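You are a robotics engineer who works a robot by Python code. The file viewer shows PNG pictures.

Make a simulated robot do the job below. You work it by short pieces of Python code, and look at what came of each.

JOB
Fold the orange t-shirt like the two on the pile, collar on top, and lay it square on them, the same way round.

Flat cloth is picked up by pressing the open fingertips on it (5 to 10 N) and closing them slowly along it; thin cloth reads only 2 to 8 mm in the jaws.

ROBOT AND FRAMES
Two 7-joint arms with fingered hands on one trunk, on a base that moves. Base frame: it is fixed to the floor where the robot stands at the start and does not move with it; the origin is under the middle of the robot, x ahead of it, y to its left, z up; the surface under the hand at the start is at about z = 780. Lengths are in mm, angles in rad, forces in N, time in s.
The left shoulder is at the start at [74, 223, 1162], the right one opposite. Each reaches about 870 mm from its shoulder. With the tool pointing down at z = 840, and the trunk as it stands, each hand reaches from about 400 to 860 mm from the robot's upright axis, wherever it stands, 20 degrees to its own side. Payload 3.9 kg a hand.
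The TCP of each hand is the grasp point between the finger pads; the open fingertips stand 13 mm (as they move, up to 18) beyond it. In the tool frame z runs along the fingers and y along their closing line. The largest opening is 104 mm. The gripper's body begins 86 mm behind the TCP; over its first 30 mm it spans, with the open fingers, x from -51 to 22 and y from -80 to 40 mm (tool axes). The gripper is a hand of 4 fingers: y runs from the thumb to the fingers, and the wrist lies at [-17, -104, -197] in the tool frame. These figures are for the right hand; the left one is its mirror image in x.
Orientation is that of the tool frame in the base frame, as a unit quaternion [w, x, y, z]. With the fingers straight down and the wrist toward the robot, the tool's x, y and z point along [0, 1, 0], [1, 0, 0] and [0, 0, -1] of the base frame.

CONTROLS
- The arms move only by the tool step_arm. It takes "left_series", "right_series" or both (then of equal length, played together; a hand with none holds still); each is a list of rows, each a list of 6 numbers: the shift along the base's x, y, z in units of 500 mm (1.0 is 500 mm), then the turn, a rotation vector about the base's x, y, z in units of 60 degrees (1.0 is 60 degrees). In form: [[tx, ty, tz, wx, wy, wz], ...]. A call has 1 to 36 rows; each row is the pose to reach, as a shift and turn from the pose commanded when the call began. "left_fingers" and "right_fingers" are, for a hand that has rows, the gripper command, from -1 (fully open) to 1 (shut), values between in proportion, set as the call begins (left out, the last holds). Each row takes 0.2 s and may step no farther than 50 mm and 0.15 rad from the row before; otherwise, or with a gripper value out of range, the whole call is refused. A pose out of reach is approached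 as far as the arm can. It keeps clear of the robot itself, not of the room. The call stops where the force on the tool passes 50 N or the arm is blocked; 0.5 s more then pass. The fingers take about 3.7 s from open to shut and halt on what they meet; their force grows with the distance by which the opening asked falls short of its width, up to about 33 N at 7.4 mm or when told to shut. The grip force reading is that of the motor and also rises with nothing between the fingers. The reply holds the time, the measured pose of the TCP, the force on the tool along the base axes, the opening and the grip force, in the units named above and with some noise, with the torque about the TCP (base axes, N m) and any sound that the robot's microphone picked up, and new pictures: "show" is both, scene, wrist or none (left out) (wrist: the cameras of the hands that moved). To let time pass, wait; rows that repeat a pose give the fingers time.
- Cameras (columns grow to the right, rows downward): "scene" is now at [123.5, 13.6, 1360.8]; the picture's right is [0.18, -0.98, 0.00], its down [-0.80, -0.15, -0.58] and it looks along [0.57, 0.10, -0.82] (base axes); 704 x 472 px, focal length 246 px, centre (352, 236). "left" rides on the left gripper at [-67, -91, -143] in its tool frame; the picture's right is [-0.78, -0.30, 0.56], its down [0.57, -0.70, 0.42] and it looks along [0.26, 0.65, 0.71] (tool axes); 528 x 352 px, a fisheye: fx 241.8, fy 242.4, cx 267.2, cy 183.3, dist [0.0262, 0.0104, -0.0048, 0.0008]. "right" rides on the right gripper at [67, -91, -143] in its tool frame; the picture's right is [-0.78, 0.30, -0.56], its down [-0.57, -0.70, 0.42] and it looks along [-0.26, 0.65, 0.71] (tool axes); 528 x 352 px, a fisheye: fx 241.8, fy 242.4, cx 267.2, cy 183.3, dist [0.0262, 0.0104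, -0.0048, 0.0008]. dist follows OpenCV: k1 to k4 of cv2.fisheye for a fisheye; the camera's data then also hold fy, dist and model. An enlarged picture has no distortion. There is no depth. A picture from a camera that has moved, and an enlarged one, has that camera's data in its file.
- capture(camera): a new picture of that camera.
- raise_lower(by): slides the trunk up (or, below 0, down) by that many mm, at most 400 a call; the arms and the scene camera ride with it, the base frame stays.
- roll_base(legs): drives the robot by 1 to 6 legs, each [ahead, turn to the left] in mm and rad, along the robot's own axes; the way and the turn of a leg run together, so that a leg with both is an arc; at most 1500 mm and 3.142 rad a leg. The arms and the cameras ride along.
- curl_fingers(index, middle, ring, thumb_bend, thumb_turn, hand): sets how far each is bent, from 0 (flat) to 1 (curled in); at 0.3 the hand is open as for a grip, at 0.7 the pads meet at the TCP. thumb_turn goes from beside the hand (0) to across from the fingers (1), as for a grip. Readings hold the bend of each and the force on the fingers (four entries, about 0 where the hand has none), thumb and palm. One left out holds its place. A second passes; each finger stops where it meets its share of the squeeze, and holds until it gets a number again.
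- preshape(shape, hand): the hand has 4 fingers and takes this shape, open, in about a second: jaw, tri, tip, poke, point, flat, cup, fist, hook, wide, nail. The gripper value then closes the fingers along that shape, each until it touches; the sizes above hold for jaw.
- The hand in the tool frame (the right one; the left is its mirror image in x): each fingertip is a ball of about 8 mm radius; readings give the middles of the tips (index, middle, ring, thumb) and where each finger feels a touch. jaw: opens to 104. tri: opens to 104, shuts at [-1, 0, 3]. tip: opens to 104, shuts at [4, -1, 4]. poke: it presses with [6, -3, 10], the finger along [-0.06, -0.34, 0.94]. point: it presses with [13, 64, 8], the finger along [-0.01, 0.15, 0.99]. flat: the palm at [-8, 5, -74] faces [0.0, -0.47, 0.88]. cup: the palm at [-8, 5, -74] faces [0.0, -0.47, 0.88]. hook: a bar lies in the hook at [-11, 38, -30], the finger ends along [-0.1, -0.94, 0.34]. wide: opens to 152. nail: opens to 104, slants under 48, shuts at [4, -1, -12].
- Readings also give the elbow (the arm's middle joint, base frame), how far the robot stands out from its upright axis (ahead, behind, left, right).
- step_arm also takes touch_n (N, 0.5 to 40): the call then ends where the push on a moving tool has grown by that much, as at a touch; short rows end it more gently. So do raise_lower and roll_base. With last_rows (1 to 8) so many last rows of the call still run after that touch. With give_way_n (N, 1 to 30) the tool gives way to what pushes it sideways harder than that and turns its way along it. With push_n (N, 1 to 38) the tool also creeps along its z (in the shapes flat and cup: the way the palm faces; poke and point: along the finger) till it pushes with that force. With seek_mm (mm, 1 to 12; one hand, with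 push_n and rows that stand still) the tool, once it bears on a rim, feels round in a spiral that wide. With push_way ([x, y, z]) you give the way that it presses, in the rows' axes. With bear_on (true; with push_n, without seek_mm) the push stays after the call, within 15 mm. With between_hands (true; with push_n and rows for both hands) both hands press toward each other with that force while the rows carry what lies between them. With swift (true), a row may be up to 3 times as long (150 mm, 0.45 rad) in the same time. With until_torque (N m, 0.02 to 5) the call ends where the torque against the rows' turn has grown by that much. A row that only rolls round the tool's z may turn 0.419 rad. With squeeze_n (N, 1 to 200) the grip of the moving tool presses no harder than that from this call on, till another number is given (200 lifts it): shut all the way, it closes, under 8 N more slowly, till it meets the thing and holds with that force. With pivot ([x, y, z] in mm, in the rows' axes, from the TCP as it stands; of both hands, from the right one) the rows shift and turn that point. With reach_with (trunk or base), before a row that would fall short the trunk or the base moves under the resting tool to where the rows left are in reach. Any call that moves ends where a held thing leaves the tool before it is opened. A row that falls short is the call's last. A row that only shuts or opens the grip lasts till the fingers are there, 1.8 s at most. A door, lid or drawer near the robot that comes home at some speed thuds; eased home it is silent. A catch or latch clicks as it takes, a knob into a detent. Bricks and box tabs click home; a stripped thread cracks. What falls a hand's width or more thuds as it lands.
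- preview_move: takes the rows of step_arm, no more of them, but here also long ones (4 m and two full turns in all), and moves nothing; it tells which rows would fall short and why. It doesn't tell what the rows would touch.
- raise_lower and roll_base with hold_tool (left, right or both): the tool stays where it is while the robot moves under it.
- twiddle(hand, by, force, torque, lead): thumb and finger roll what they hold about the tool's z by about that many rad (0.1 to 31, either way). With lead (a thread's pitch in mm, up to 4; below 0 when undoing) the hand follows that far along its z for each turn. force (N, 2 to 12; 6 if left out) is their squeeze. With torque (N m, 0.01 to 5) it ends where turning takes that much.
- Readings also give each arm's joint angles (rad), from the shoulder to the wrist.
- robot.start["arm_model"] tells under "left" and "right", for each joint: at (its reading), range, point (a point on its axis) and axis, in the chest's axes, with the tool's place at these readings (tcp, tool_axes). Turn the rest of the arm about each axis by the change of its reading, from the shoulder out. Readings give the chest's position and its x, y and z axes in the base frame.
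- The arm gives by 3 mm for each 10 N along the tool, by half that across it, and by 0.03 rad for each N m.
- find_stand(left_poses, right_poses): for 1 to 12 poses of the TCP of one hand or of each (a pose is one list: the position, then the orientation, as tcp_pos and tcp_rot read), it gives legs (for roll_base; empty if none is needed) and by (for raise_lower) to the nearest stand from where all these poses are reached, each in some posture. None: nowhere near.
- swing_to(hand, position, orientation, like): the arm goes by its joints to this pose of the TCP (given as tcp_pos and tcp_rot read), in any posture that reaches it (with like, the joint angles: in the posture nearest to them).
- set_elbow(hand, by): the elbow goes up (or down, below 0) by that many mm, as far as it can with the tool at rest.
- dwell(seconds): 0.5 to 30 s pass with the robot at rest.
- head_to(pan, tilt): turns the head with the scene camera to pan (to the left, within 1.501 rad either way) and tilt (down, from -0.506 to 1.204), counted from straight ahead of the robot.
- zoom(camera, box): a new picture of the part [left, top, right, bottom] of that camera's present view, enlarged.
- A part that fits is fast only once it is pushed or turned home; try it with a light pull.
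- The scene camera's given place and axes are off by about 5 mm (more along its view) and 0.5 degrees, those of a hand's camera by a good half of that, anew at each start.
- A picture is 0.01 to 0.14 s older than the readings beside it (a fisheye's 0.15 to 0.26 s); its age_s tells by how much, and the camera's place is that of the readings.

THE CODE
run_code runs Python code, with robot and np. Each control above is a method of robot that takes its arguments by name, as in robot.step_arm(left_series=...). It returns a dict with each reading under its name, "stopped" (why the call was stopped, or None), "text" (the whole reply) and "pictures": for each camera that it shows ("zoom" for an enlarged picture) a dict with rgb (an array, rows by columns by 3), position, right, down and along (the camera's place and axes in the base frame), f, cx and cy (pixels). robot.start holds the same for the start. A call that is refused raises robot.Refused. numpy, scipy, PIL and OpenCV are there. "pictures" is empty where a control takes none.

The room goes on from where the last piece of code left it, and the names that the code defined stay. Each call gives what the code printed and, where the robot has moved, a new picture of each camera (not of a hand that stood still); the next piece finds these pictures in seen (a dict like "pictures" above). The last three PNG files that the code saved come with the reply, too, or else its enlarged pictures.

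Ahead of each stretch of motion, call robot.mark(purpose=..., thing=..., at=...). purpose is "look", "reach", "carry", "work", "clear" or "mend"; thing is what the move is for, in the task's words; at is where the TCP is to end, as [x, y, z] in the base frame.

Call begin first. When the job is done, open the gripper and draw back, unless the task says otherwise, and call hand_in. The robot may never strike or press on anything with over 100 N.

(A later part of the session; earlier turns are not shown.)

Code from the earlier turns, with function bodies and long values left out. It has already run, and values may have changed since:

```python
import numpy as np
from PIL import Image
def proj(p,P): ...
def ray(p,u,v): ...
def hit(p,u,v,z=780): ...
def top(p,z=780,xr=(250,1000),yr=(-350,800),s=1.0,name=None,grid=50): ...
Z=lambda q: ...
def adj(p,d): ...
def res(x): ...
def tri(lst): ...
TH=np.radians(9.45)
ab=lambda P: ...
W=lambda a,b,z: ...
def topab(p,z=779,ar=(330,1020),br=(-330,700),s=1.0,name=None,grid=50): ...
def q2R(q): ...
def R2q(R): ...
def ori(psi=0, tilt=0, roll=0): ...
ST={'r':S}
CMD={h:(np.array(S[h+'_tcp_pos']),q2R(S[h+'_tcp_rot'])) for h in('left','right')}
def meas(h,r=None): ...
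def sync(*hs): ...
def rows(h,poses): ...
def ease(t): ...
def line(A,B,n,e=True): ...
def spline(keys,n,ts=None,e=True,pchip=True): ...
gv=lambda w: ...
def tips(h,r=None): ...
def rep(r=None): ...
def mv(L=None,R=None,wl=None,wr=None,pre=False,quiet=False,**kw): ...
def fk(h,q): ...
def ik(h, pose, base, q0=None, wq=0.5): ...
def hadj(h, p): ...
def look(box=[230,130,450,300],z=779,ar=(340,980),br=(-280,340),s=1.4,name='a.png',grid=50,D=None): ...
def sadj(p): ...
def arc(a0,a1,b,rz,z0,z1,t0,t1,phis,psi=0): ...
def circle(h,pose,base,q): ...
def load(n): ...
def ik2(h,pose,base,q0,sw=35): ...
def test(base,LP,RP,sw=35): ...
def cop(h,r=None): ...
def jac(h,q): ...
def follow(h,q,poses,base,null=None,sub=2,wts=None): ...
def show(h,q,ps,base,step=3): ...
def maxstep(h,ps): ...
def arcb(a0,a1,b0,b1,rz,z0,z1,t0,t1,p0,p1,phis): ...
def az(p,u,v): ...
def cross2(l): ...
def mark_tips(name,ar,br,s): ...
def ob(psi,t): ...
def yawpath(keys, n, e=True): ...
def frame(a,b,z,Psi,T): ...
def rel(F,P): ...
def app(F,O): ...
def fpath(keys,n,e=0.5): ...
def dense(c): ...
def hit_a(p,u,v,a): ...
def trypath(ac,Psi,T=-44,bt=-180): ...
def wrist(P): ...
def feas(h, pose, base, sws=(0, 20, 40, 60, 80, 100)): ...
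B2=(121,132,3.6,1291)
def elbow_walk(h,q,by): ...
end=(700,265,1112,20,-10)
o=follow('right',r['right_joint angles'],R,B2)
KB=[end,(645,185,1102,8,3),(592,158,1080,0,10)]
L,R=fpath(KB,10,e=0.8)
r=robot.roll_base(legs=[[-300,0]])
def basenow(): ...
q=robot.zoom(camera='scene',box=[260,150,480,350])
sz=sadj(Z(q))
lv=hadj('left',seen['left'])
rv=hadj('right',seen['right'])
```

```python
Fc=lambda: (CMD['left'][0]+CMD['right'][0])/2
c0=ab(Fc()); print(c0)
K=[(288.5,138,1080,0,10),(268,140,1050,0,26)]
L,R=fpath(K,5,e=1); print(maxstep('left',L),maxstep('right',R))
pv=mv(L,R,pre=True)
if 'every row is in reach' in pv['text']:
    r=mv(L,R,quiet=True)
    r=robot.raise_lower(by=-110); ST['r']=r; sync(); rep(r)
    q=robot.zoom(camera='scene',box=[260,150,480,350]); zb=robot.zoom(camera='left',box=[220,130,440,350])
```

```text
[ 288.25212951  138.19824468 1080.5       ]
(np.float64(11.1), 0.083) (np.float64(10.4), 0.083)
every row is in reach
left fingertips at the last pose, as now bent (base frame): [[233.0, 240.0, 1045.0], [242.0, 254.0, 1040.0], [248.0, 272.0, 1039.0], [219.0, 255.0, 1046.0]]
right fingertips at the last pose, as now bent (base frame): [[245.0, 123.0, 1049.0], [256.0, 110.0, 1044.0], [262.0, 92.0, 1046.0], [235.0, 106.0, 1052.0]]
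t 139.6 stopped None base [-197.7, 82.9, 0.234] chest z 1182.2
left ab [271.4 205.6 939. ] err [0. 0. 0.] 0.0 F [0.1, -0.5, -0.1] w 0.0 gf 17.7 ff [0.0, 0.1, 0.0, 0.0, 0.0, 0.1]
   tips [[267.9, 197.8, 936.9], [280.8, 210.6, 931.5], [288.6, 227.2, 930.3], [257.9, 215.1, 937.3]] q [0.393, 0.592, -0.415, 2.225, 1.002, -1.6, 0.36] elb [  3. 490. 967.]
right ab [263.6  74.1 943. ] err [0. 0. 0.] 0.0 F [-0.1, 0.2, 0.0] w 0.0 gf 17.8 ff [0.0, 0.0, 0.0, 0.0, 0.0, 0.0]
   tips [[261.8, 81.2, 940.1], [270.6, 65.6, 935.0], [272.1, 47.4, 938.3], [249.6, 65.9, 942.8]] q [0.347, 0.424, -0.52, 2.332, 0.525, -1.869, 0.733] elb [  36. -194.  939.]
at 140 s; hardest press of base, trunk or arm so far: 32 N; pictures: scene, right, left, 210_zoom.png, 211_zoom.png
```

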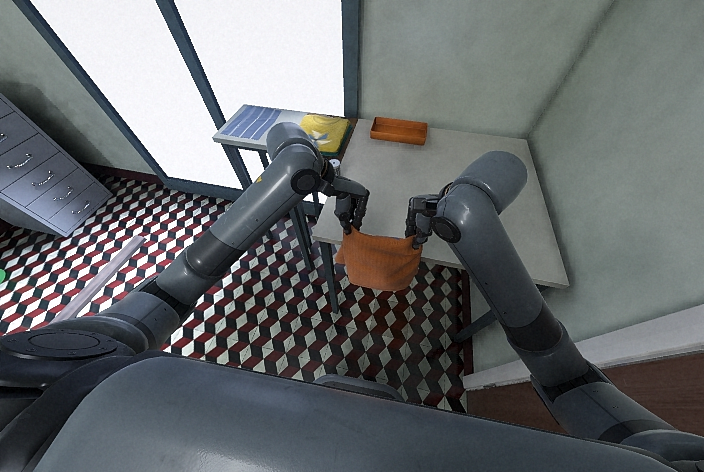

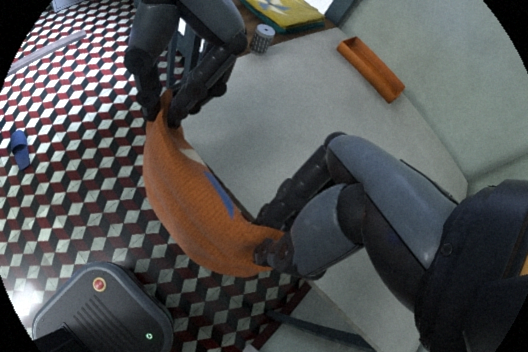

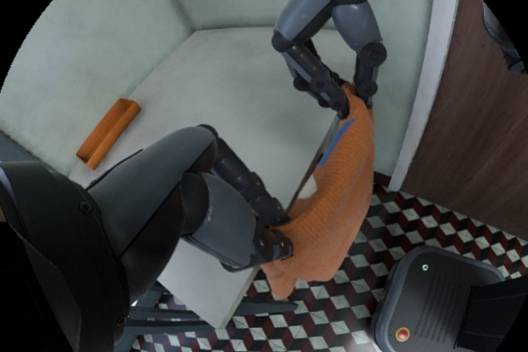

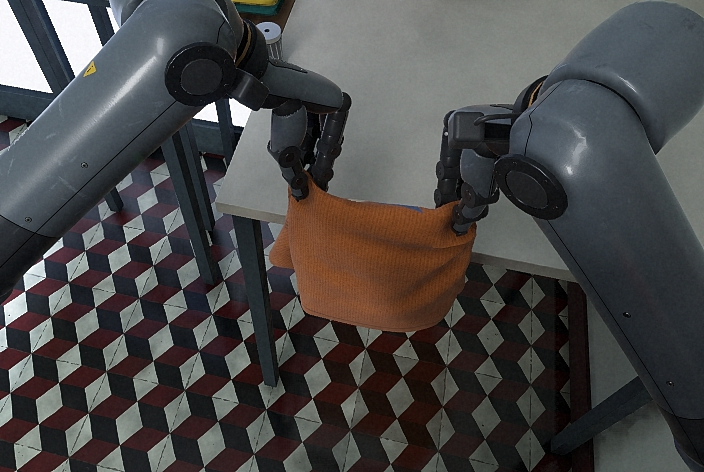

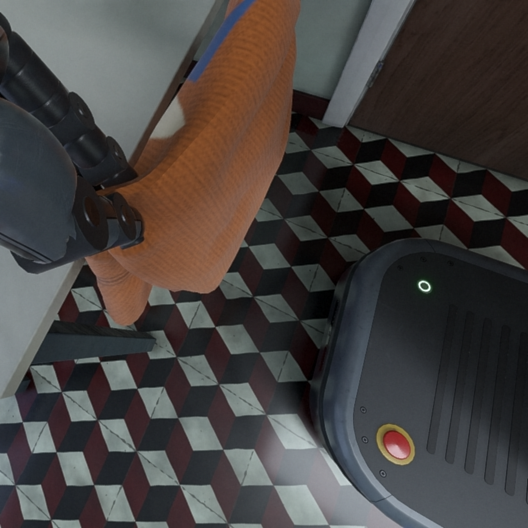

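```python
r=robot.roll_base(legs=[[120,0]]); ST['r']=r; sync(); c0=ab(Fc()); print(c0,basenow())
K=[(c0[0],c0[1],c0[2],0,26),(450,153,882,0,26),(520,157,832,0,22),(572,160,814,0,16)]
L,R=fpath(K,16,e=0.7); print(maxstep('left',L),maxstep('right',R))
o=follow('right',r['right_joint angles'],R,basenow()); print(min(x[1][1] for x in o))
pv=mv(L,R,pre=True)
if 'every row is in reach' in pv['text']:
    r=mv(L,R)
    p=look(box=[290,170,490,350],z=790,ar=(290,650),br=(-20,340),s=2.2,grid=20)
```

```text
[391.44348874 146.97468361 939.55      ] (np.float64(-59.028697099103695), np.float64(120.42600599032696), np.float64(3.5300147646226807), np.float64(1182.3))
(np.float64(19.4), 0.024) (np.float64(19.4), 0.024)
-188.49364132613485
every row is in reach
left fingertips at the last pose, as now bent (base frame): [[528.0, 310.0, 810.0], [540.0, 324.0, 807.0], [545.0, 342.0, 808.0], [516.0, 325.0, 809.0]]
right fingertips at the last pose, as now bent (base frame): [[541.0, 193.0, 812.0], [553.0, 179.0, 809.0], [557.0, 161.0, 812.0], [531.0, 175.0, 813.0]]
t 146.6 stopped None base [-81.4, 106.5, 0.231] chest z 1182.3
left ab [574.9 226.2 812.7] err [-1.2  0.3 -0.1] 0.1 F [-0.4, -0.6, 1.2] w 0.0 gf 17.8 ff [0.1, 0.1, 0.0, 0.0, 0.0, 0.1]
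   tips [[571.8, 218.4, 810.0], [585.4, 231.1, 806.9], [593.4, 247.7, 807.2], [561.9, 235.7, 808.8]] q [0.637, 0.426, -0.55, 1.415, 0.935, -1.122, -0.106] elb [194. 442. 985.]
right ab [566.3  94.5 815.3] err [-1.6  0.4  0.1] 0.3 F [-0.3, 0.3, 0.8] w 0.0 gf 18.1 ff [0.1, 0.1, 0.0, 0.0, 0.1, 0.0]
   tips [[565.0, 101.6, 812.1], [575.1, 86.6, 808.9], [575.5, 67.8, 812.1], [552.5, 86.3, 812.6]] q [0.513, 0.365, -0.607, 1.597, 0.405, -1.21, 0.511] elb [ 201. -159.  956.]
at 147 s; hardest press of base, trunk or arm so far: 32 N; pictures: scene, right, left, a.png
```

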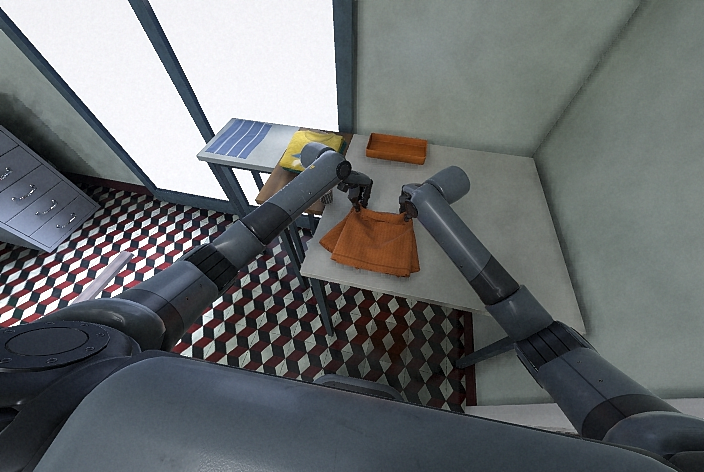

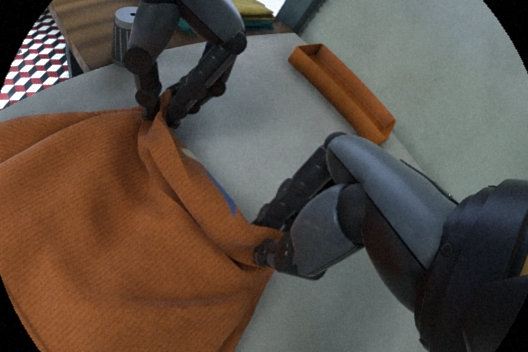

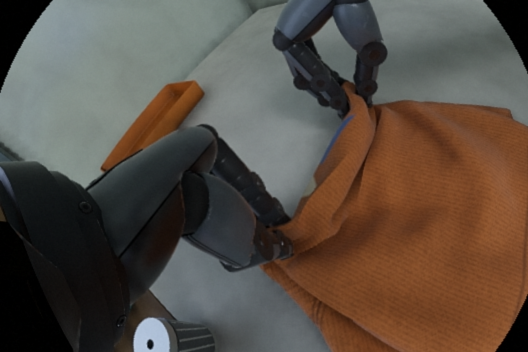

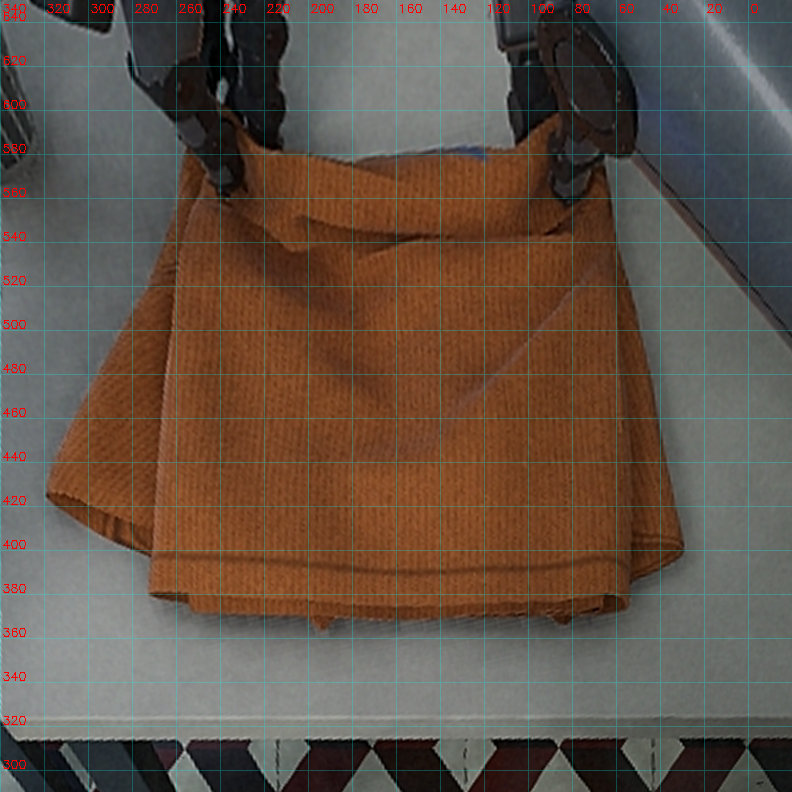

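```python
robot.mark(purpose='mend',thing='hem of the orange t-shirt, to open the cross fold',at=[float(v) for v in W(405,80,815)])
L,R=fpath([(572,160,814,0,16),(580,160,816,0,12),(584,160,822,0,10)],6,e=0)
r=mv(L,R,wl=34,wr=34,quiet=True); sync()
pl=ab(CMD['left'][0]); pr=ab(CMD['right'][0])
L=yawpath([(*pl,-40,-3),(pl[0]-3,pl[1]+3,865,-38,0),(480,243,878,-26,0),(412,246,850,-18,0)],14)
R=yawpath([(*pr,20,-3),(pr[0]-3,pr[1]-3,865,20,0),(480,85,878,19,0),(410,82,850,18,0)],14)
print(maxstep('left',L),maxstep('right',R))
o=follow('right',r['right_joint angles'],R,basenow()); print(min(x[1][1] for x in o))
r=mv(L,R)
```

```text
(np.float64(25.0), 0.12) (np.float64(25.0), 0.061)
-208.76632926246214
t 151.6 stopped None base [-81.4, 106.5, 0.231] chest z 1182.0
left ab [411.5 246.5 850.5] err [-0.5  0.5  0.5] 0.2 F [0.0, 0.1, 0.3] w 34.8 gf 0.1 ff [0.1, 0.0, 0.0, 0.0, 0.0, 0.0]
   tips [[431.9, 230.2, 846.7], [437.3, 249.6, 846.7], [445.0, 269.1, 850.8], [386.1, 254.4, 847.1]] q [0.134, 0.565, -0.63, 2.232, 0.248, -1.365, 0.518] elb [ 51. 489. 934.]
right ab [409.3  81.9 850.9] err [-0.7 -0.1  0.9] 0.2 F [-0.1, -0.2, 0.2] w 35.5 gf 0.0 ff [0.0, 0.0, 0.0, 0.0, 0.0, 0.1]
   tips [[430.8, 98.7, 846.8], [436.7, 79.8, 847.2], [443.2, 58.9, 850.1], [384.2, 74.0, 848.1]] q [0.155, 0.485, -0.742, 2.222, 0.07, -1.456, 0.691] elb [  99. -208.  924.]
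at 152 s; hardest press of base, trunk or arm so far: 32 N; pictures: scene, right, left
```

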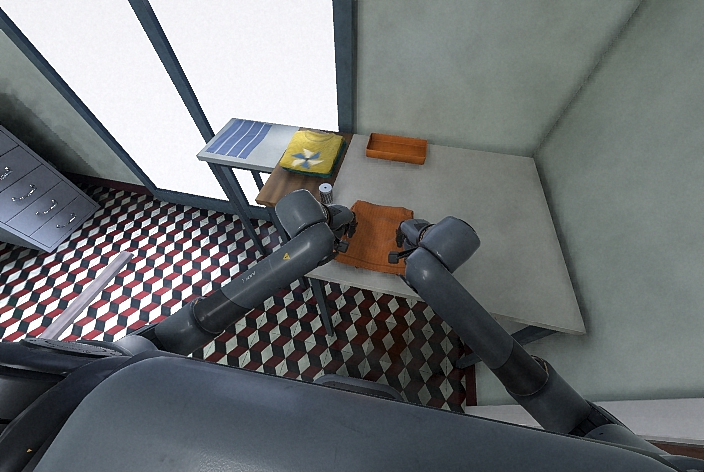

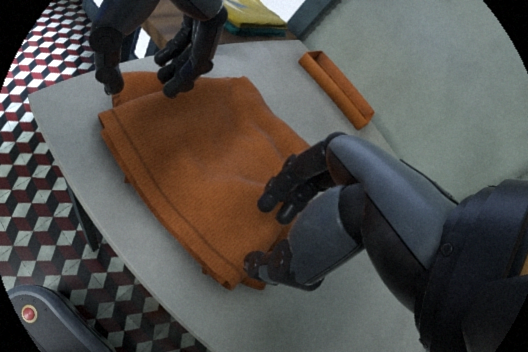

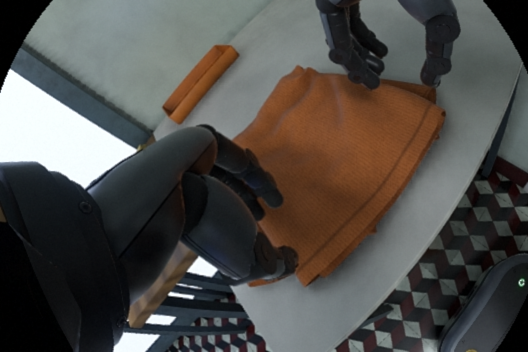

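```python
za=robot.zoom(camera='right',box=[80,80,300,300]); zb=robot.zoom(camera='left',box=[250,80,470,300])
q=robot.zoom(camera='scene',box=[325,190,425,290])
```

```text
at 152 s; hardest press of base, trunk or arm so far: 32 N; pictures: 221_zoom.png, 222_zoom.png, 223_zoom.png
```

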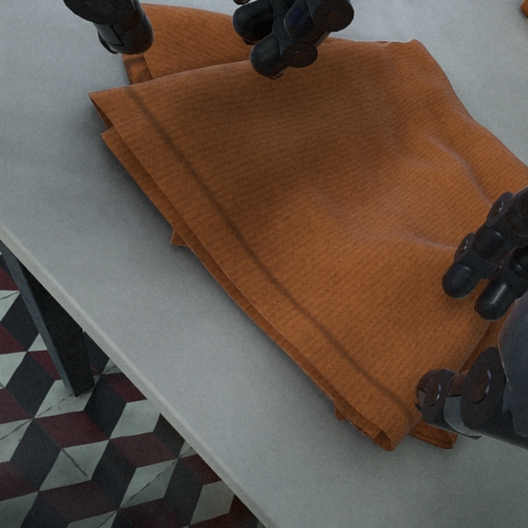

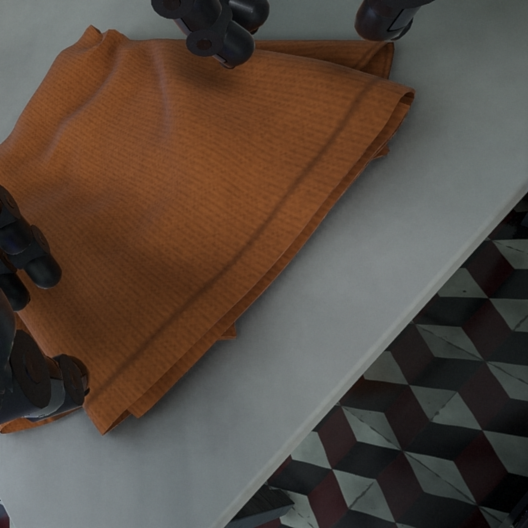

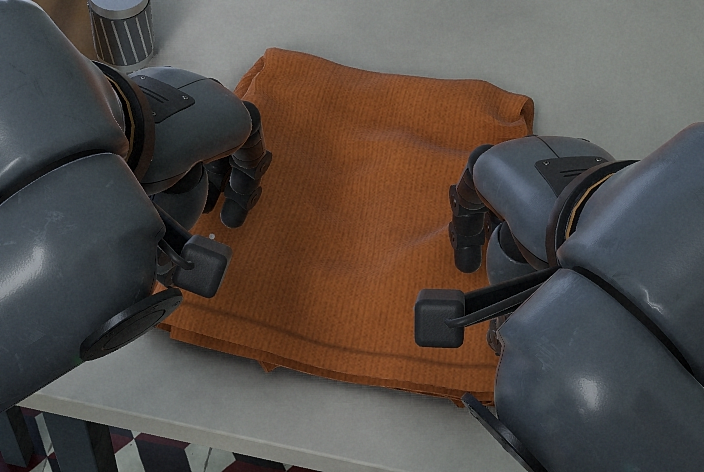

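```python
rz=hadj('right',Z(za)); lz=hadj('left',Z(zb))
for n,l in {'hemL':[(rz,89,96),(lz,102,435)],'hemL_in':[(rz,100,135),(lz,139,417)],'hemR':[(rz,388,451),(lz,414,92)],'peakL':[(rz,171,243),(lz,235,337)],'peakR':[(rz,338,419),(lz,388,152)],'shR':[(rz,452,448),(lz,393,42)]}.items():
    P,e=tri(l); print(n,np.round(ab(P),1),e)
ar,br=(340,620),(0,340)
topab(rz,z=792,ar=ar,br=br,s=2.2,grid=20,name='b.png'); mark_tips('b.png',ar,br,2.2)
topab(lz,z=792,ar=ar,br=br,s=2.2,grid=20,name='c.png'); mark_tips('c.png',ar,br,2.2)
```

```text
hemL [385.2 272.6 785.4] [1.2, 1.2]
hemL_in [377.4 252.5 785.5] [1.1, 1.1]
hemR [378.5  57.9 791.9] [0.4, 0.4]
peakL [369.4 193.8 784.9] [1.3, 1.3]
peakR [373.3  84.  783.9] [1.2, 1.2]
shR [403.3  31.9 790.4] [1.1, 1.1]
at 152 s; hardest press of base, trunk or arm so far: 32 N; pictures: b.png, c.png
```

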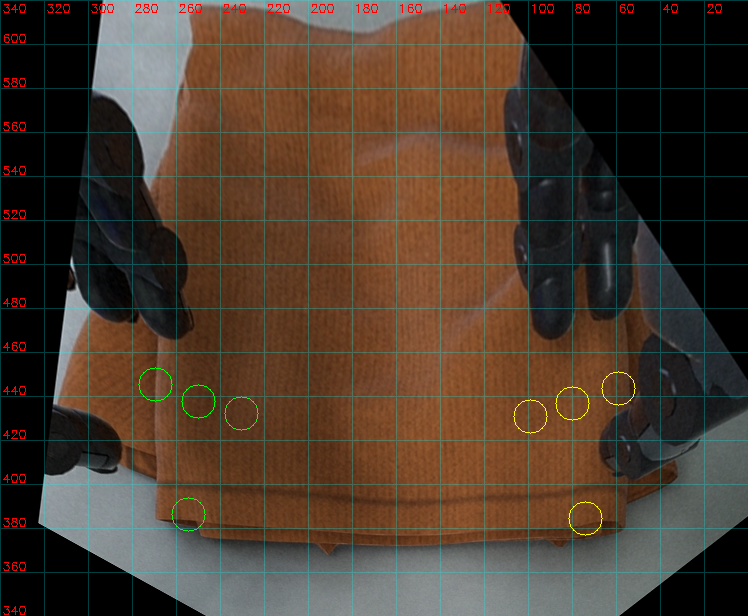

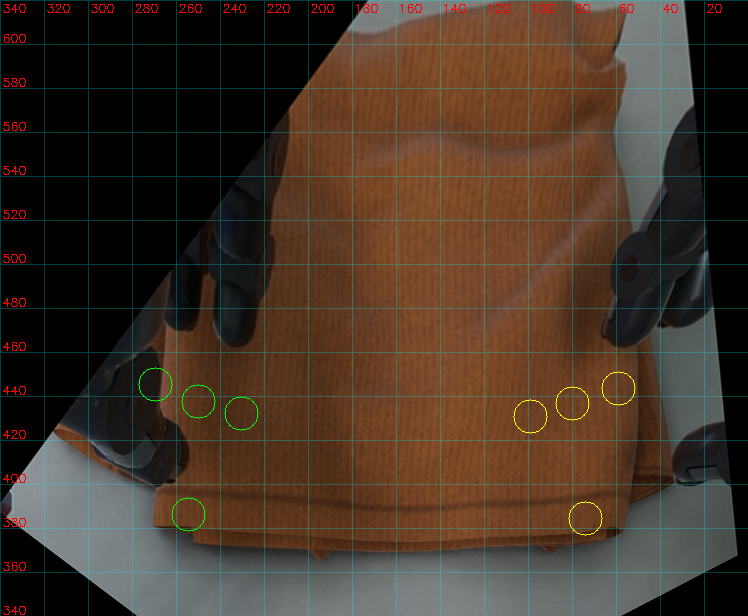

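```python
PL=(W(405,250,803),ori(-15,-9)); PR=(W(400,72,803),ori(15,-8.5))
r=mv(line(CMD['left'],PL,6),line(CMD['right'],PR,6),wl=32,wr=32,quiet=True)
r=mv([PL]*6,[PR]*6,push_n=4); print(cop('left'),cop('right'))
za=robot.zoom(camera='right',box=[80,60,330,310]); zb=robot.zoom(camera='left',box=[210,60,460,310])
```

```text
t 154.9 stopped None base [-81.4, 106.5, 0.231] chest z 1182.0
left ab [404.6 250.2 799.9] err [-0.4  0.2 -3.1] 0.1 F [0.7, -0.5, 4.1] w 30.7 gf 0.1 ff [0.0, 0.0, 0.0, 0.0, 0.1, 0.1]
   tips [[426.0, 235.5, 800.8], [430.5, 254.6, 799.9], [435.8, 275.4, 803.9], [381.6, 256.3, 793.1]] q [-0.065, 0.559, -0.679, 2.168, -0.028, -1.038, 0.585] elb [-10. 484. 926.]
right ab [400.   72.3 797.1] err [ 0.   0.3 -5.9] 0.3 F [-0.3, 0.2, 1.7] w 33.4 gf 0.1 ff [0.0, 0.0, 0.1, 0.0, 0.0, 0.0]
   tips [[421.3, 87.6, 796.7], [425.8, 67.7, 796.7], [431.2, 48.2, 800.3], [375.7, 65.7, 790.5]] q [-0.038, 0.529, -0.805, 2.152, -0.22, -1.131, 0.808] elb [  39. -224.  921.]
[-21.7   3.6] [ 8.7 16.4]
at 155 s; hardest press of base, trunk or arm so far: 32 N; pictures: scene, right, left, 226_zoom.png, 227_zoom.png
```

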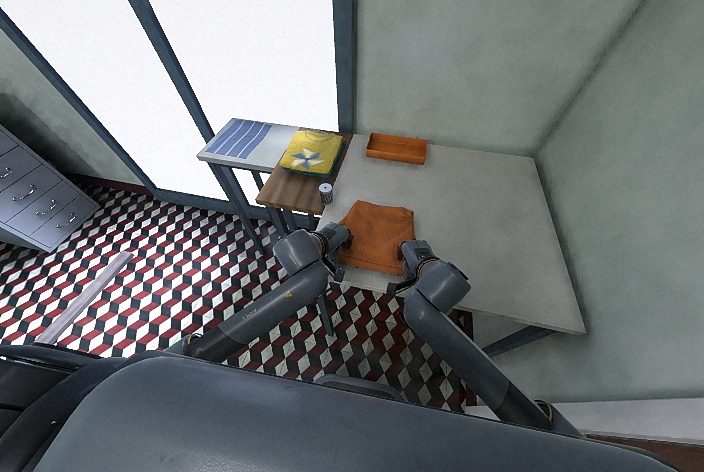

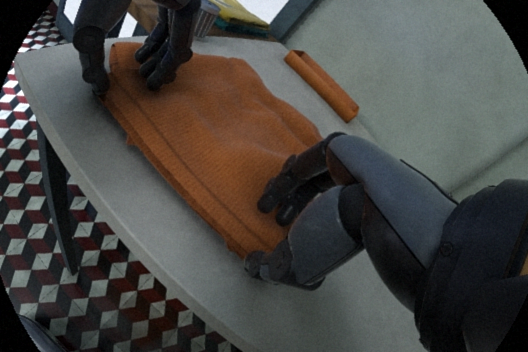

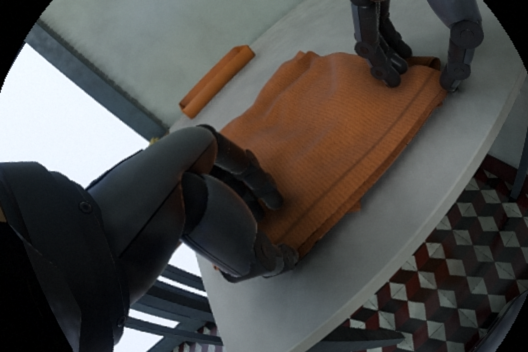

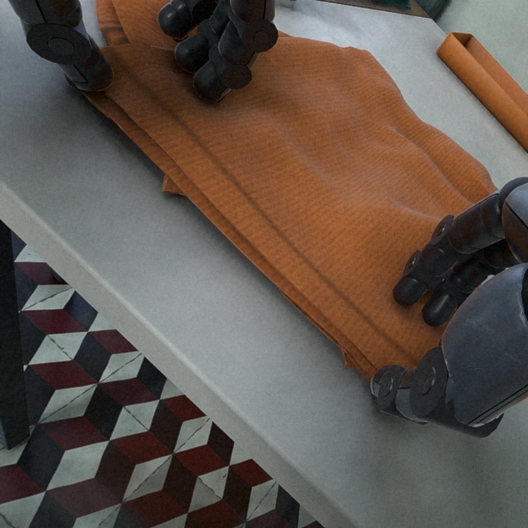

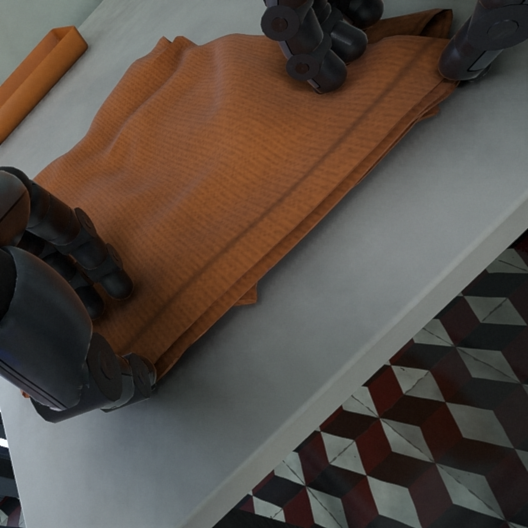

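```python
L=line(CMD['left'],(W(397,252,803),ori(-15,-7)),6,e=False); R=line(CMD['right'],(W(392,70,803),ori(15,-9)),6,e=False)
r=mv(L+[L[-1]]*2,R+[R[-1]]*2,wl=0,wr=0,push_n=4,squeeze_n=18)
for h in('left','right'): CMD[h]=(np.r_[CMD[h][0][:2],meas(h)[0][2]-1.5],CMD[h][1])
L=line(CMD['left'],(W(412,252,860),ori(-15,-3)),6); R=line(CMD['right'],(W(407,70,860),ori(15,-4)),6)
r=mv(L,R)
za=robot.zoom(camera='right',box=[60,60,330,330]); zb=robot.zoom(camera='left',box=[210,60,480,330]); q=robot.zoom(camera='scene',box=[320,190,430,300])
```

```text
t 157.9 stopped None base [-81.4, 106.5, 0.231] chest z 1182.0
left ab [397.6 251.1 801.4] err [ 0.6 -0.9 -1.6] 0.3 F [1.9, -1.2, 5.6] w 0.0 gf 17.9 ff [0.0, 0.0, 0.0, 0.0, 0.0, 0.1]
   tips [[401.8, 242.5, 796.5], [406.4, 260.5, 796.4], [406.0, 278.7, 800.0], [390.3, 253.3, 797.2]] q [-0.065, 0.565, -0.679, 2.189, -0.005, -1.077, 0.579] elb [-10. 487. 927.]
right ab [392.9  71.  797.2] err [ 0.9  1.  -5.8] 0.2 F [1.1, 1.5, 4.5] w 0.0 gf 18.1 ff [0.0, 0.1, 0.0, 0.1, 0.0, 0.0]
   tips [[394.2, 78.7, 793.9], [402.5, 61.4, 793.0], [400.7, 43.1, 796.1], [381.7, 67.4, 791.9]] q [-0.065, 0.538, -0.81, 2.169, -0.244, -1.119, 0.817] elb [  31. -227.  922.]
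t 159.5 stopped None base [-81.4, 106.5, 0.231] chest z 1182.0
left ab [412.4 252.4 858.9] err [ 0.4  0.4 -1.1] 0.2 F [0.4, -0.7, 0.3] w 0.0 gf 18.0 ff [0.1, 0.0, 0.1, 0.0, 0.0, 0.0]
   tips [[416.2, 243.9, 853.5], [419.5, 262.1, 854.5], [420.8, 280.0, 857.5], [404.8, 254.7, 855.3]] q [0.093, 0.555, -0.618, 2.262, 0.171, -1.344, 0.55] elb [ 39. 487. 931.]
right ab [407.9  70.9 859.4] err [ 0.9  0.9 -0.6] 0.1 F [-0.1, 0.7, -0.1] w 0.0 gf 18.2 ff [0.0, 0.0, 0.0, 0.0, 0.0, 0.0]
   tips [[408.9, 78.5, 855.8], [415.4, 61.9, 854.7], [415.5, 43.0, 858.3], [396.7, 67.0, 854.2]] q [0.086, 0.494, -0.731, 2.269, -0.033, -1.412, 0.721] elb [  78. -214.  921.]
at 160 s; hardest press of base, trunk or arm so far: 32 N; pictures: scene, right, left, 231_zoom.png, 232_zoom.png, 233_zoom.png
```

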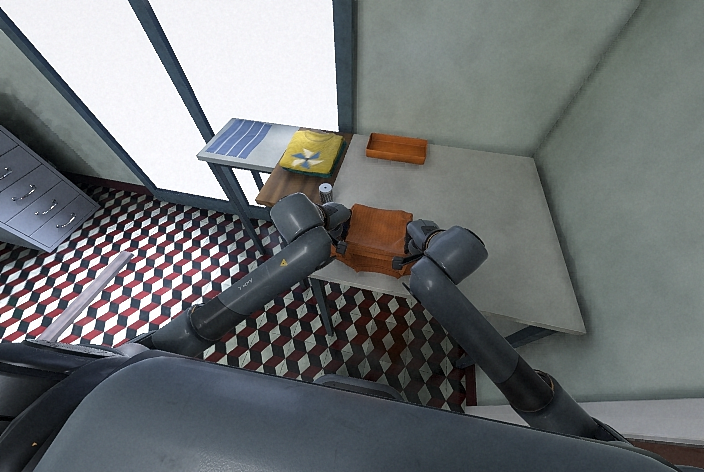

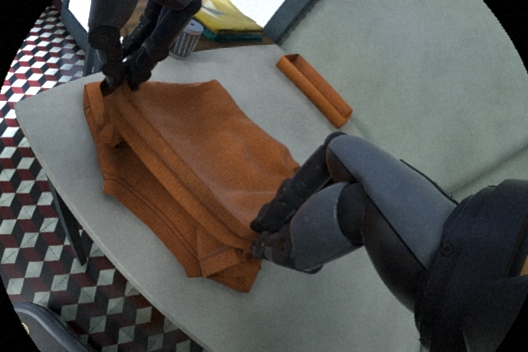

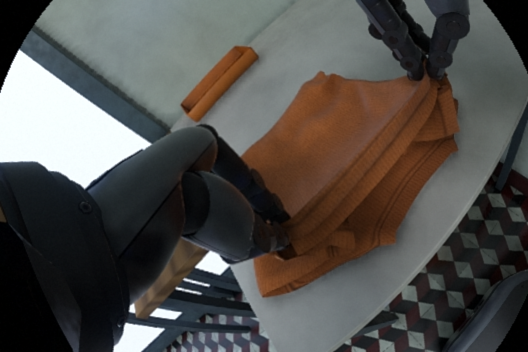

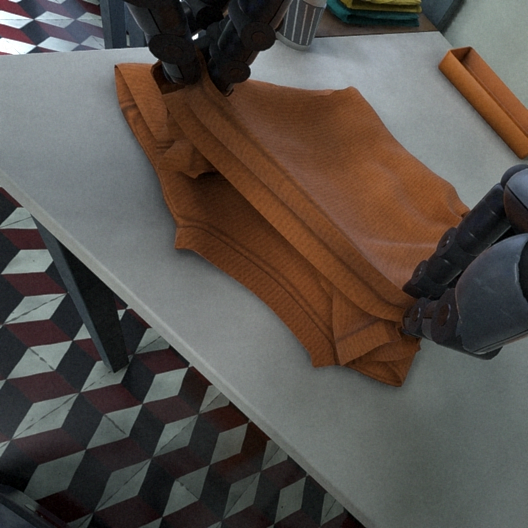

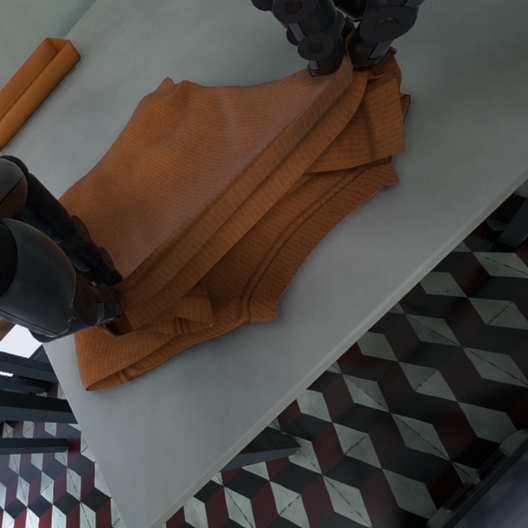

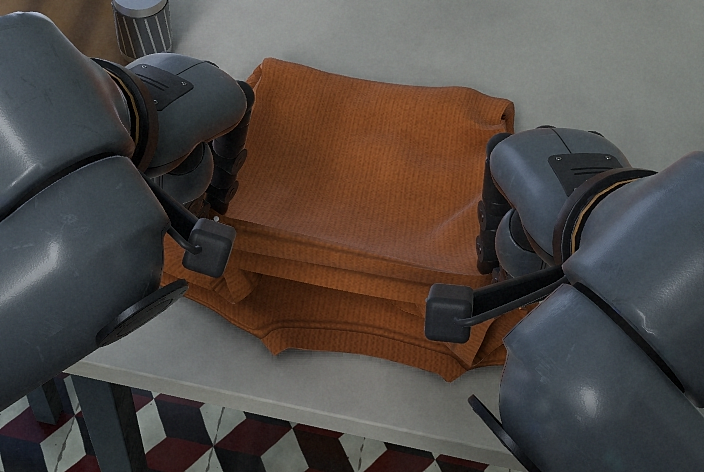

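```python
rz=hadj('right',Z(za)); lz=hadj('left',Z(zb))
print([np.round(ab(tri(l)[0])) for l in([(rz,176,246),(lz,276,319)],[(rz,314,366),(lz,399,182)])])
F0=frame(409.5,161,860,0,0); OL=rel(F0,CMD['left']); OR=rel(F0,CMD['right'])
L,R=fpath([(409.5,161,860,0,0),(445,161,930,0,2),(485,161,970,0,4)],8,e=0.6)
r=mv(L,R,quiet=True)
r=robot.roll_base(legs=[[130,0]]); ST['r']=r; sync(); c0=ab(Fc()); print(c0,basenow())
L,R=fpath([(*c0,0,4),(695,170,948,0,7),(765,171,880,1,10),(796,171,814,1,12)],16,e=0.7); print(maxstep('left',L),maxstep('right',R))
pv=mv(L,R,pre=True)
if 'every row is in reach' in pv['text']:
    r=mv(L,R)
    p=look(box=[270,150,500,400],z=786,ar=(320,900),br=(-40,360),s=1.6,grid=20)
```

```text
[array([359., 191., 788.]), array([366.,  84., 784.])]
[614.89005976 168.07402953 969.4       ] (np.float64(68.41168367483559), np.float64(128.4103248838435), np.float64(3.417501088561977), np.float64(1182.1))
(np.float64(21.9), 0.013) (np.float64(22.5), 0.013)
every row is in reach
left fingertips at the last pose, as now bent (base frame): [[747.0, 382.0, 808.0], [748.0, 400.0, 807.0], [747.0, 418.0, 811.0], [735.0, 390.0, 812.0]]
right fingertips at the last pose, as now bent (base frame): [[771.0, 217.0, 810.0], [780.0, 202.0, 809.0], [785.0, 184.0, 812.0], [761.0, 204.0, 812.0]]
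t 168.3 stopped None base [46.2, 138.1, 0.227] chest z 1182.3
left ab [797.2 261.6 813.3] err [ 0.3 -0.5 -0.2] 0.2 F [0.1, -1.2, 0.3] w 0.0 gf 18.1 ff [0.0, 0.0, 0.1, 0.0, 0.0, 0.0]
   tips [[800.0, 253.1, 807.2], [802.0, 271.7, 808.3], [804.4, 289.3, 810.1], [788.9, 263.6, 811.3]] q [0.944, 0.232, -0.569, 0.862, 0.632, -1.086, 0.227] elb [ 388.  378. 1038.]
right ab [796.   80.6 813.9] err [ 0.9  0.6 -0.6] 0.3 F [-0.1, 0.4, 0.2] w 0.0 gf 18.0 ff [0.0, 0.0, 0.0, 0.1, 0.0, 0.0]
   tips [[796.2, 88.2, 810.2], [802.6, 71.7, 807.8], [803.7, 52.8, 811.3], [784.1, 76.5, 811.0]] q [0.848, 0.237, -0.536, 1.011, 0.504, -1.133, 0.358] elb [ 400.  -92. 1015.]
at 168 s; hardest press of base, trunk or arm so far: 32 N; pictures: scene, right, left, a.png
```

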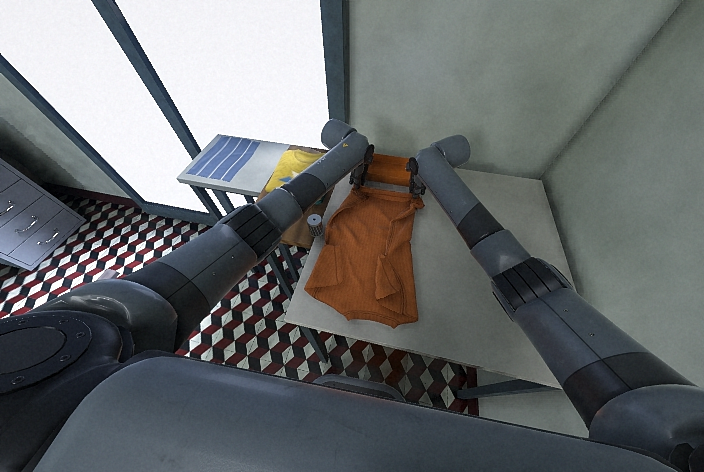

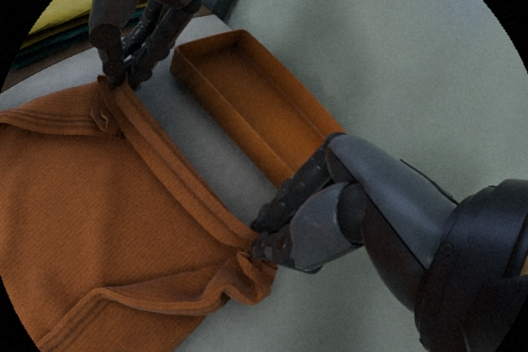

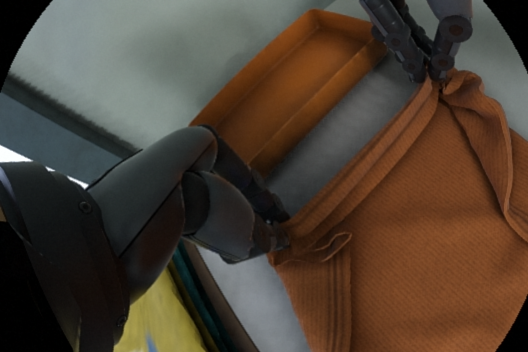

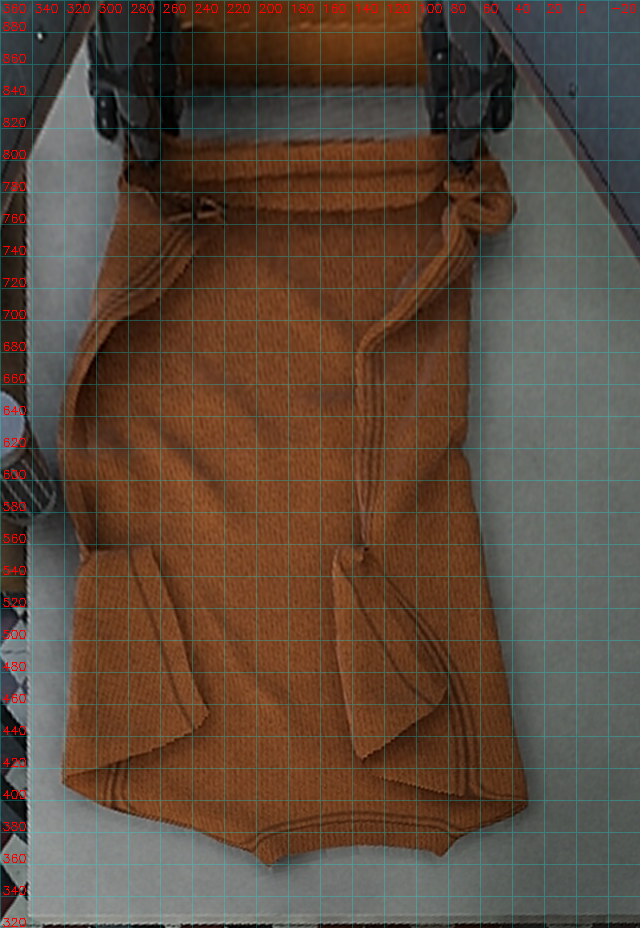

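```python
za=robot.zoom(camera='right',box=[30,60,320,350]); zb=robot.zoom(camera='left',box=[238,60,528,350]); q=robot.zoom(camera='scene',box=[295,170,435,335])
```

```text
at 168 s; hardest press of base, trunk or arm so far: 32 N; pictures: 241_zoom.png, 242_zoom.png, 243_zoom.png
```

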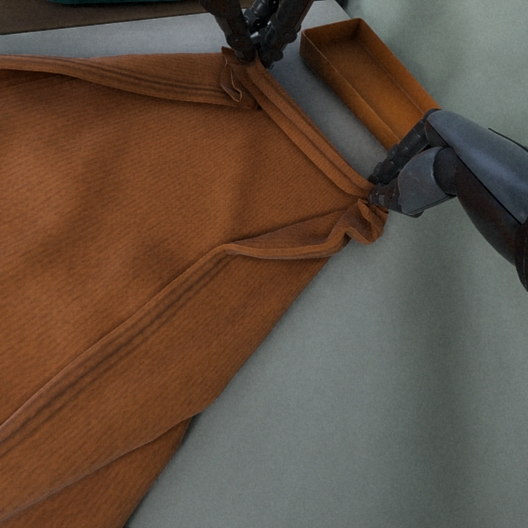

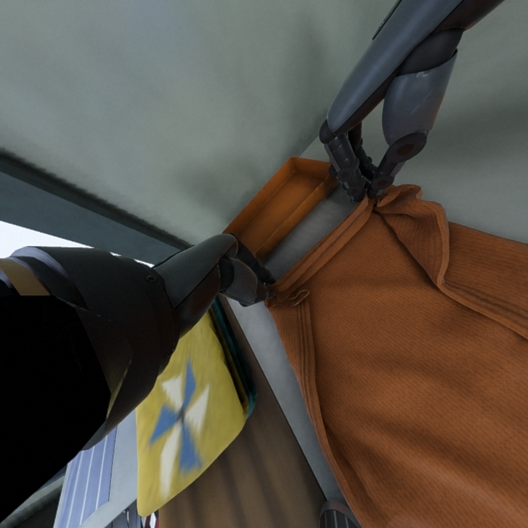

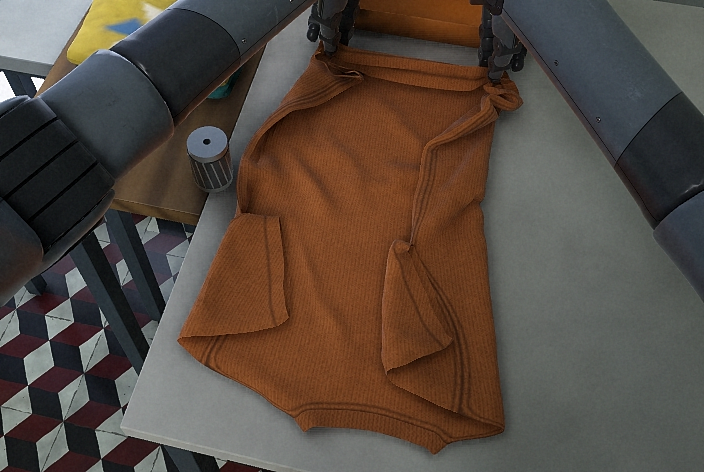

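```python
L,R=fpath([(796,171,814,1,12),(800,154,818,0,-12)],6,e=1); r=mv(L,R,quiet=True)
L,R=fpath([(800,154,818,0,-12),(812,154,821,0,-24),(835,154,824,0,-31),(858,154,826,0,-32),(866,154,838,0,-32),(850,154,880,0,-26)],16,e=0.2)
for P in (L[6],L[9],L[11],L[13]): print(np.round(ab(P[0])),np.round(ab(P[0]+P[1].apply([0,-33,3]))),np.round(ab(P[0]+P[1].apply([0,33,4]))))
r=mv(L,R,wl=50,wr=50)
p=look(box=[285,165,445,345],z=784,ar=(320,900),br=(-40,360),s=1.6,grid=20)
```

```text
[837. 245. 825.] [812. 253. 805.] [866. 236. 840.]
[867. 245. 835.] [842. 253. 814.] [895. 236. 850.]
[868. 245. 853.] [843. 253. 833.] [896. 236. 868.]
[863. 245. 868.] [838. 253. 849.] [892. 236. 882.]
t 173.5 stopped None base [46.2, 138.1, 0.227] chest z 1182.3
left ab [852.7 245.6 880.7] err [ 0.5  0.6 -0.4] 0.2 F [0.0, -0.1, 0.4] w 49.9 gf 0.0 ff [0.1, 0.1, 0.0, 0.0, 0.0, 0.0]
   tips [[880.1, 228.0, 892.4], [885.1, 247.6, 894.0], [888.5, 268.0, 899.6], [826.2, 254.5, 862.3]] q [0.716, 0.271, -0.592, 1.133, 0.009, -0.559, 0.552] elb [345. 402. 987.]
right ab [848.   63.6 878.5] err [ 0.2  0.6 -0.4] 0.3 F [-0.2, -0.1, 0.0] w 49.4 gf 0.1 ff [0.0, 0.1, 0.1, 0.0, 0.0, 0.0]
   tips [[874.8, 81.1, 890.0], [880.0, 60.8, 892.0], [883.1, 40.4, 898.4], [820.4, 54.9, 859.6]] q [0.634, 0.36, -0.621, 1.246, -0.147, -0.62, 0.771] elb [ 359. -142.  976.]
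at 173 s; hardest press of base, trunk or arm so far: 32 N; pictures: scene, right, left, a.png
```

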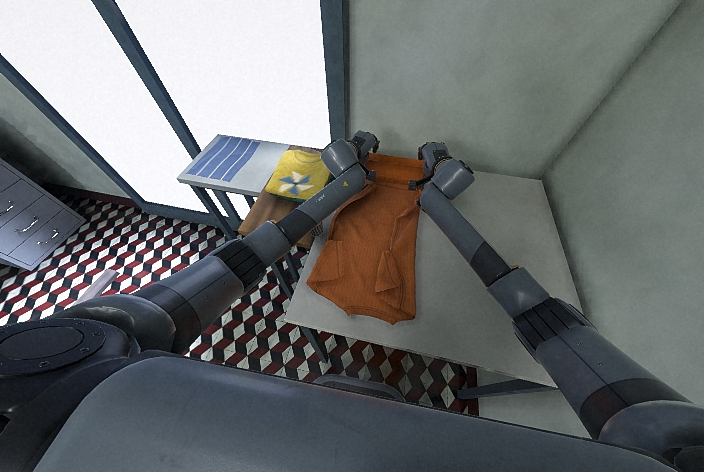

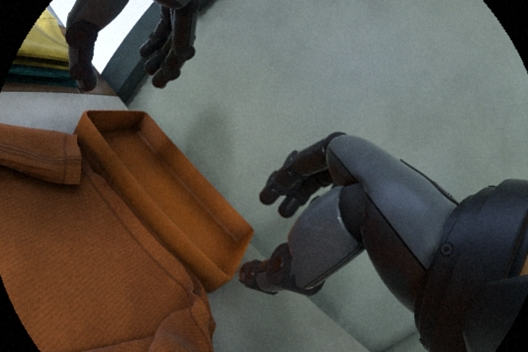

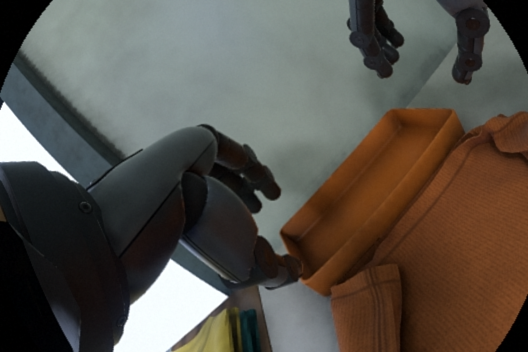

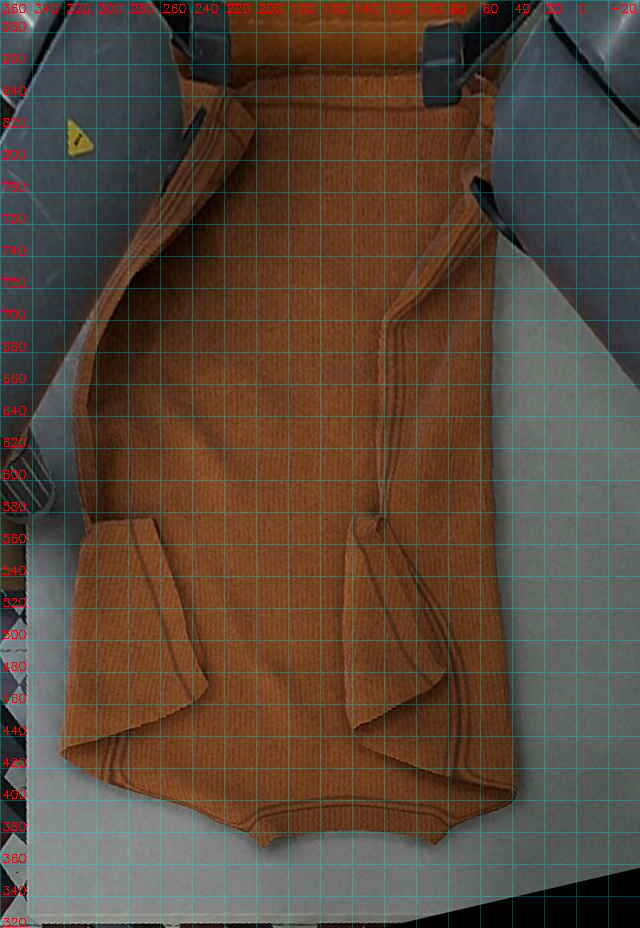

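```python
za=robot.zoom(camera='right',box=[0,110,260,352]); zb=robot.zoom(camera='left',box=[290,90,528,352])
rz=hadj('right',Z(za)); lz=hadj('left',Z(zb))
Image.fromarray(np.hstack([rz['rgb'],lz['rgb']])).save('a.png')
topab(rz,z=786,ar=(680,900),br=(0,320),s=2.4,grid=20,name='b.png'); topab(lz,z=786,ar=(680,900),br=(0,320),s=2.4,grid=20,name='c.png');
```

```text
at 173 s; hardest press of base, trunk or arm so far: 32 N; pictures: a.png, b.png, c.png
```

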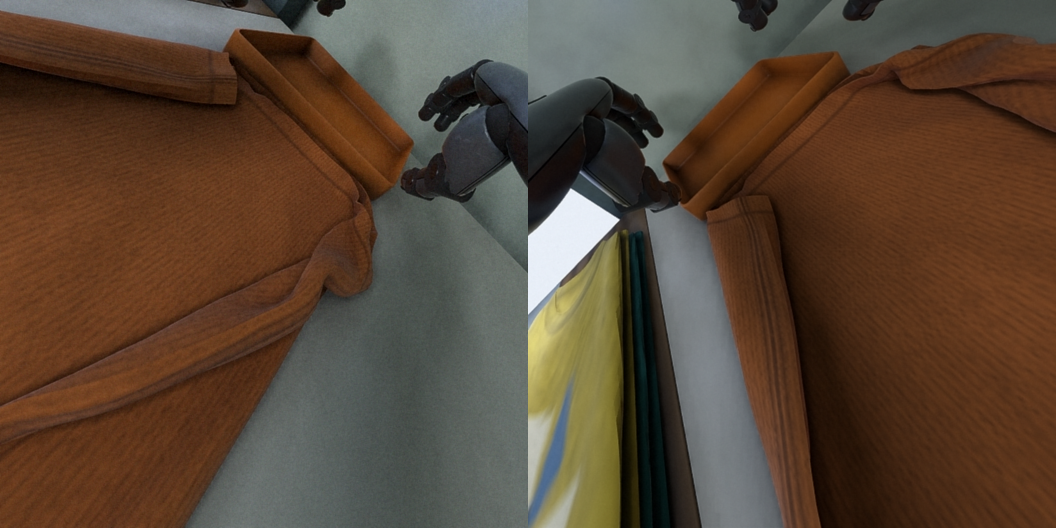

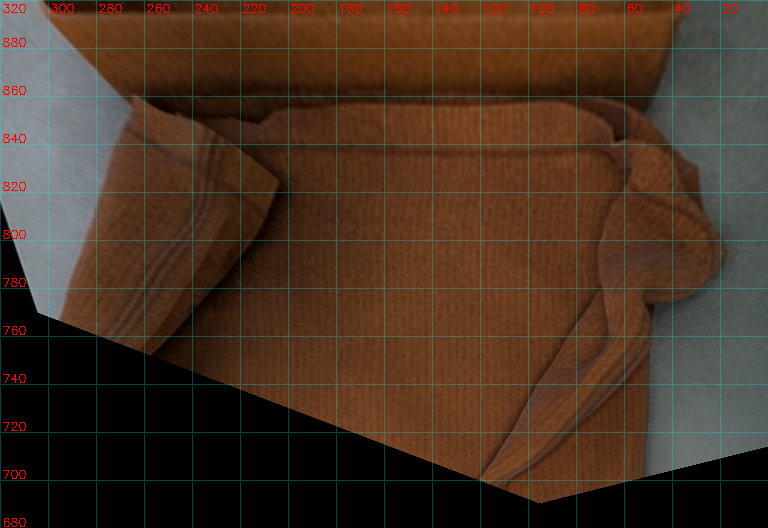

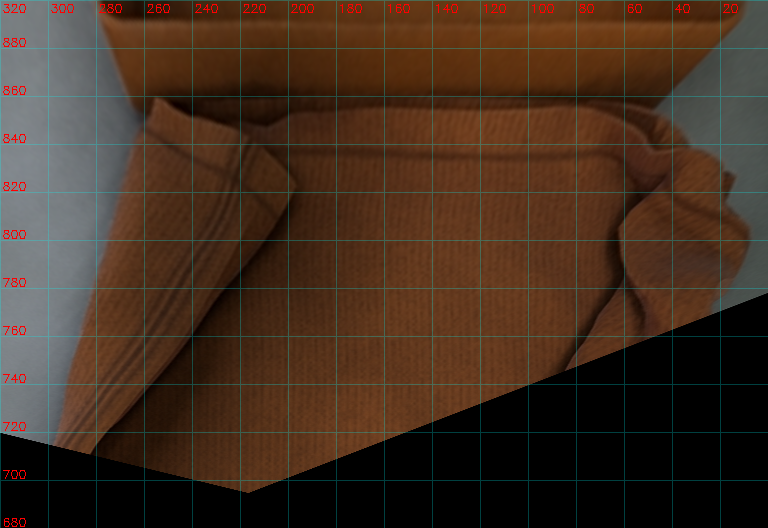

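```python
r=robot.capture(camera='scene')
print(r['text'])
```

```text
taken
at 173 s; hardest press of base, trunk or arm so far: 32 N; pictures: none, as the robot has not moved
```

```python
look(box=[270,150,460,350],ar=(320,920),br=(-80,400),s=1.8)
```

```text
at 173 s; hardest press of base, trunk or arm so far: 32 N; pictures: a.png
```

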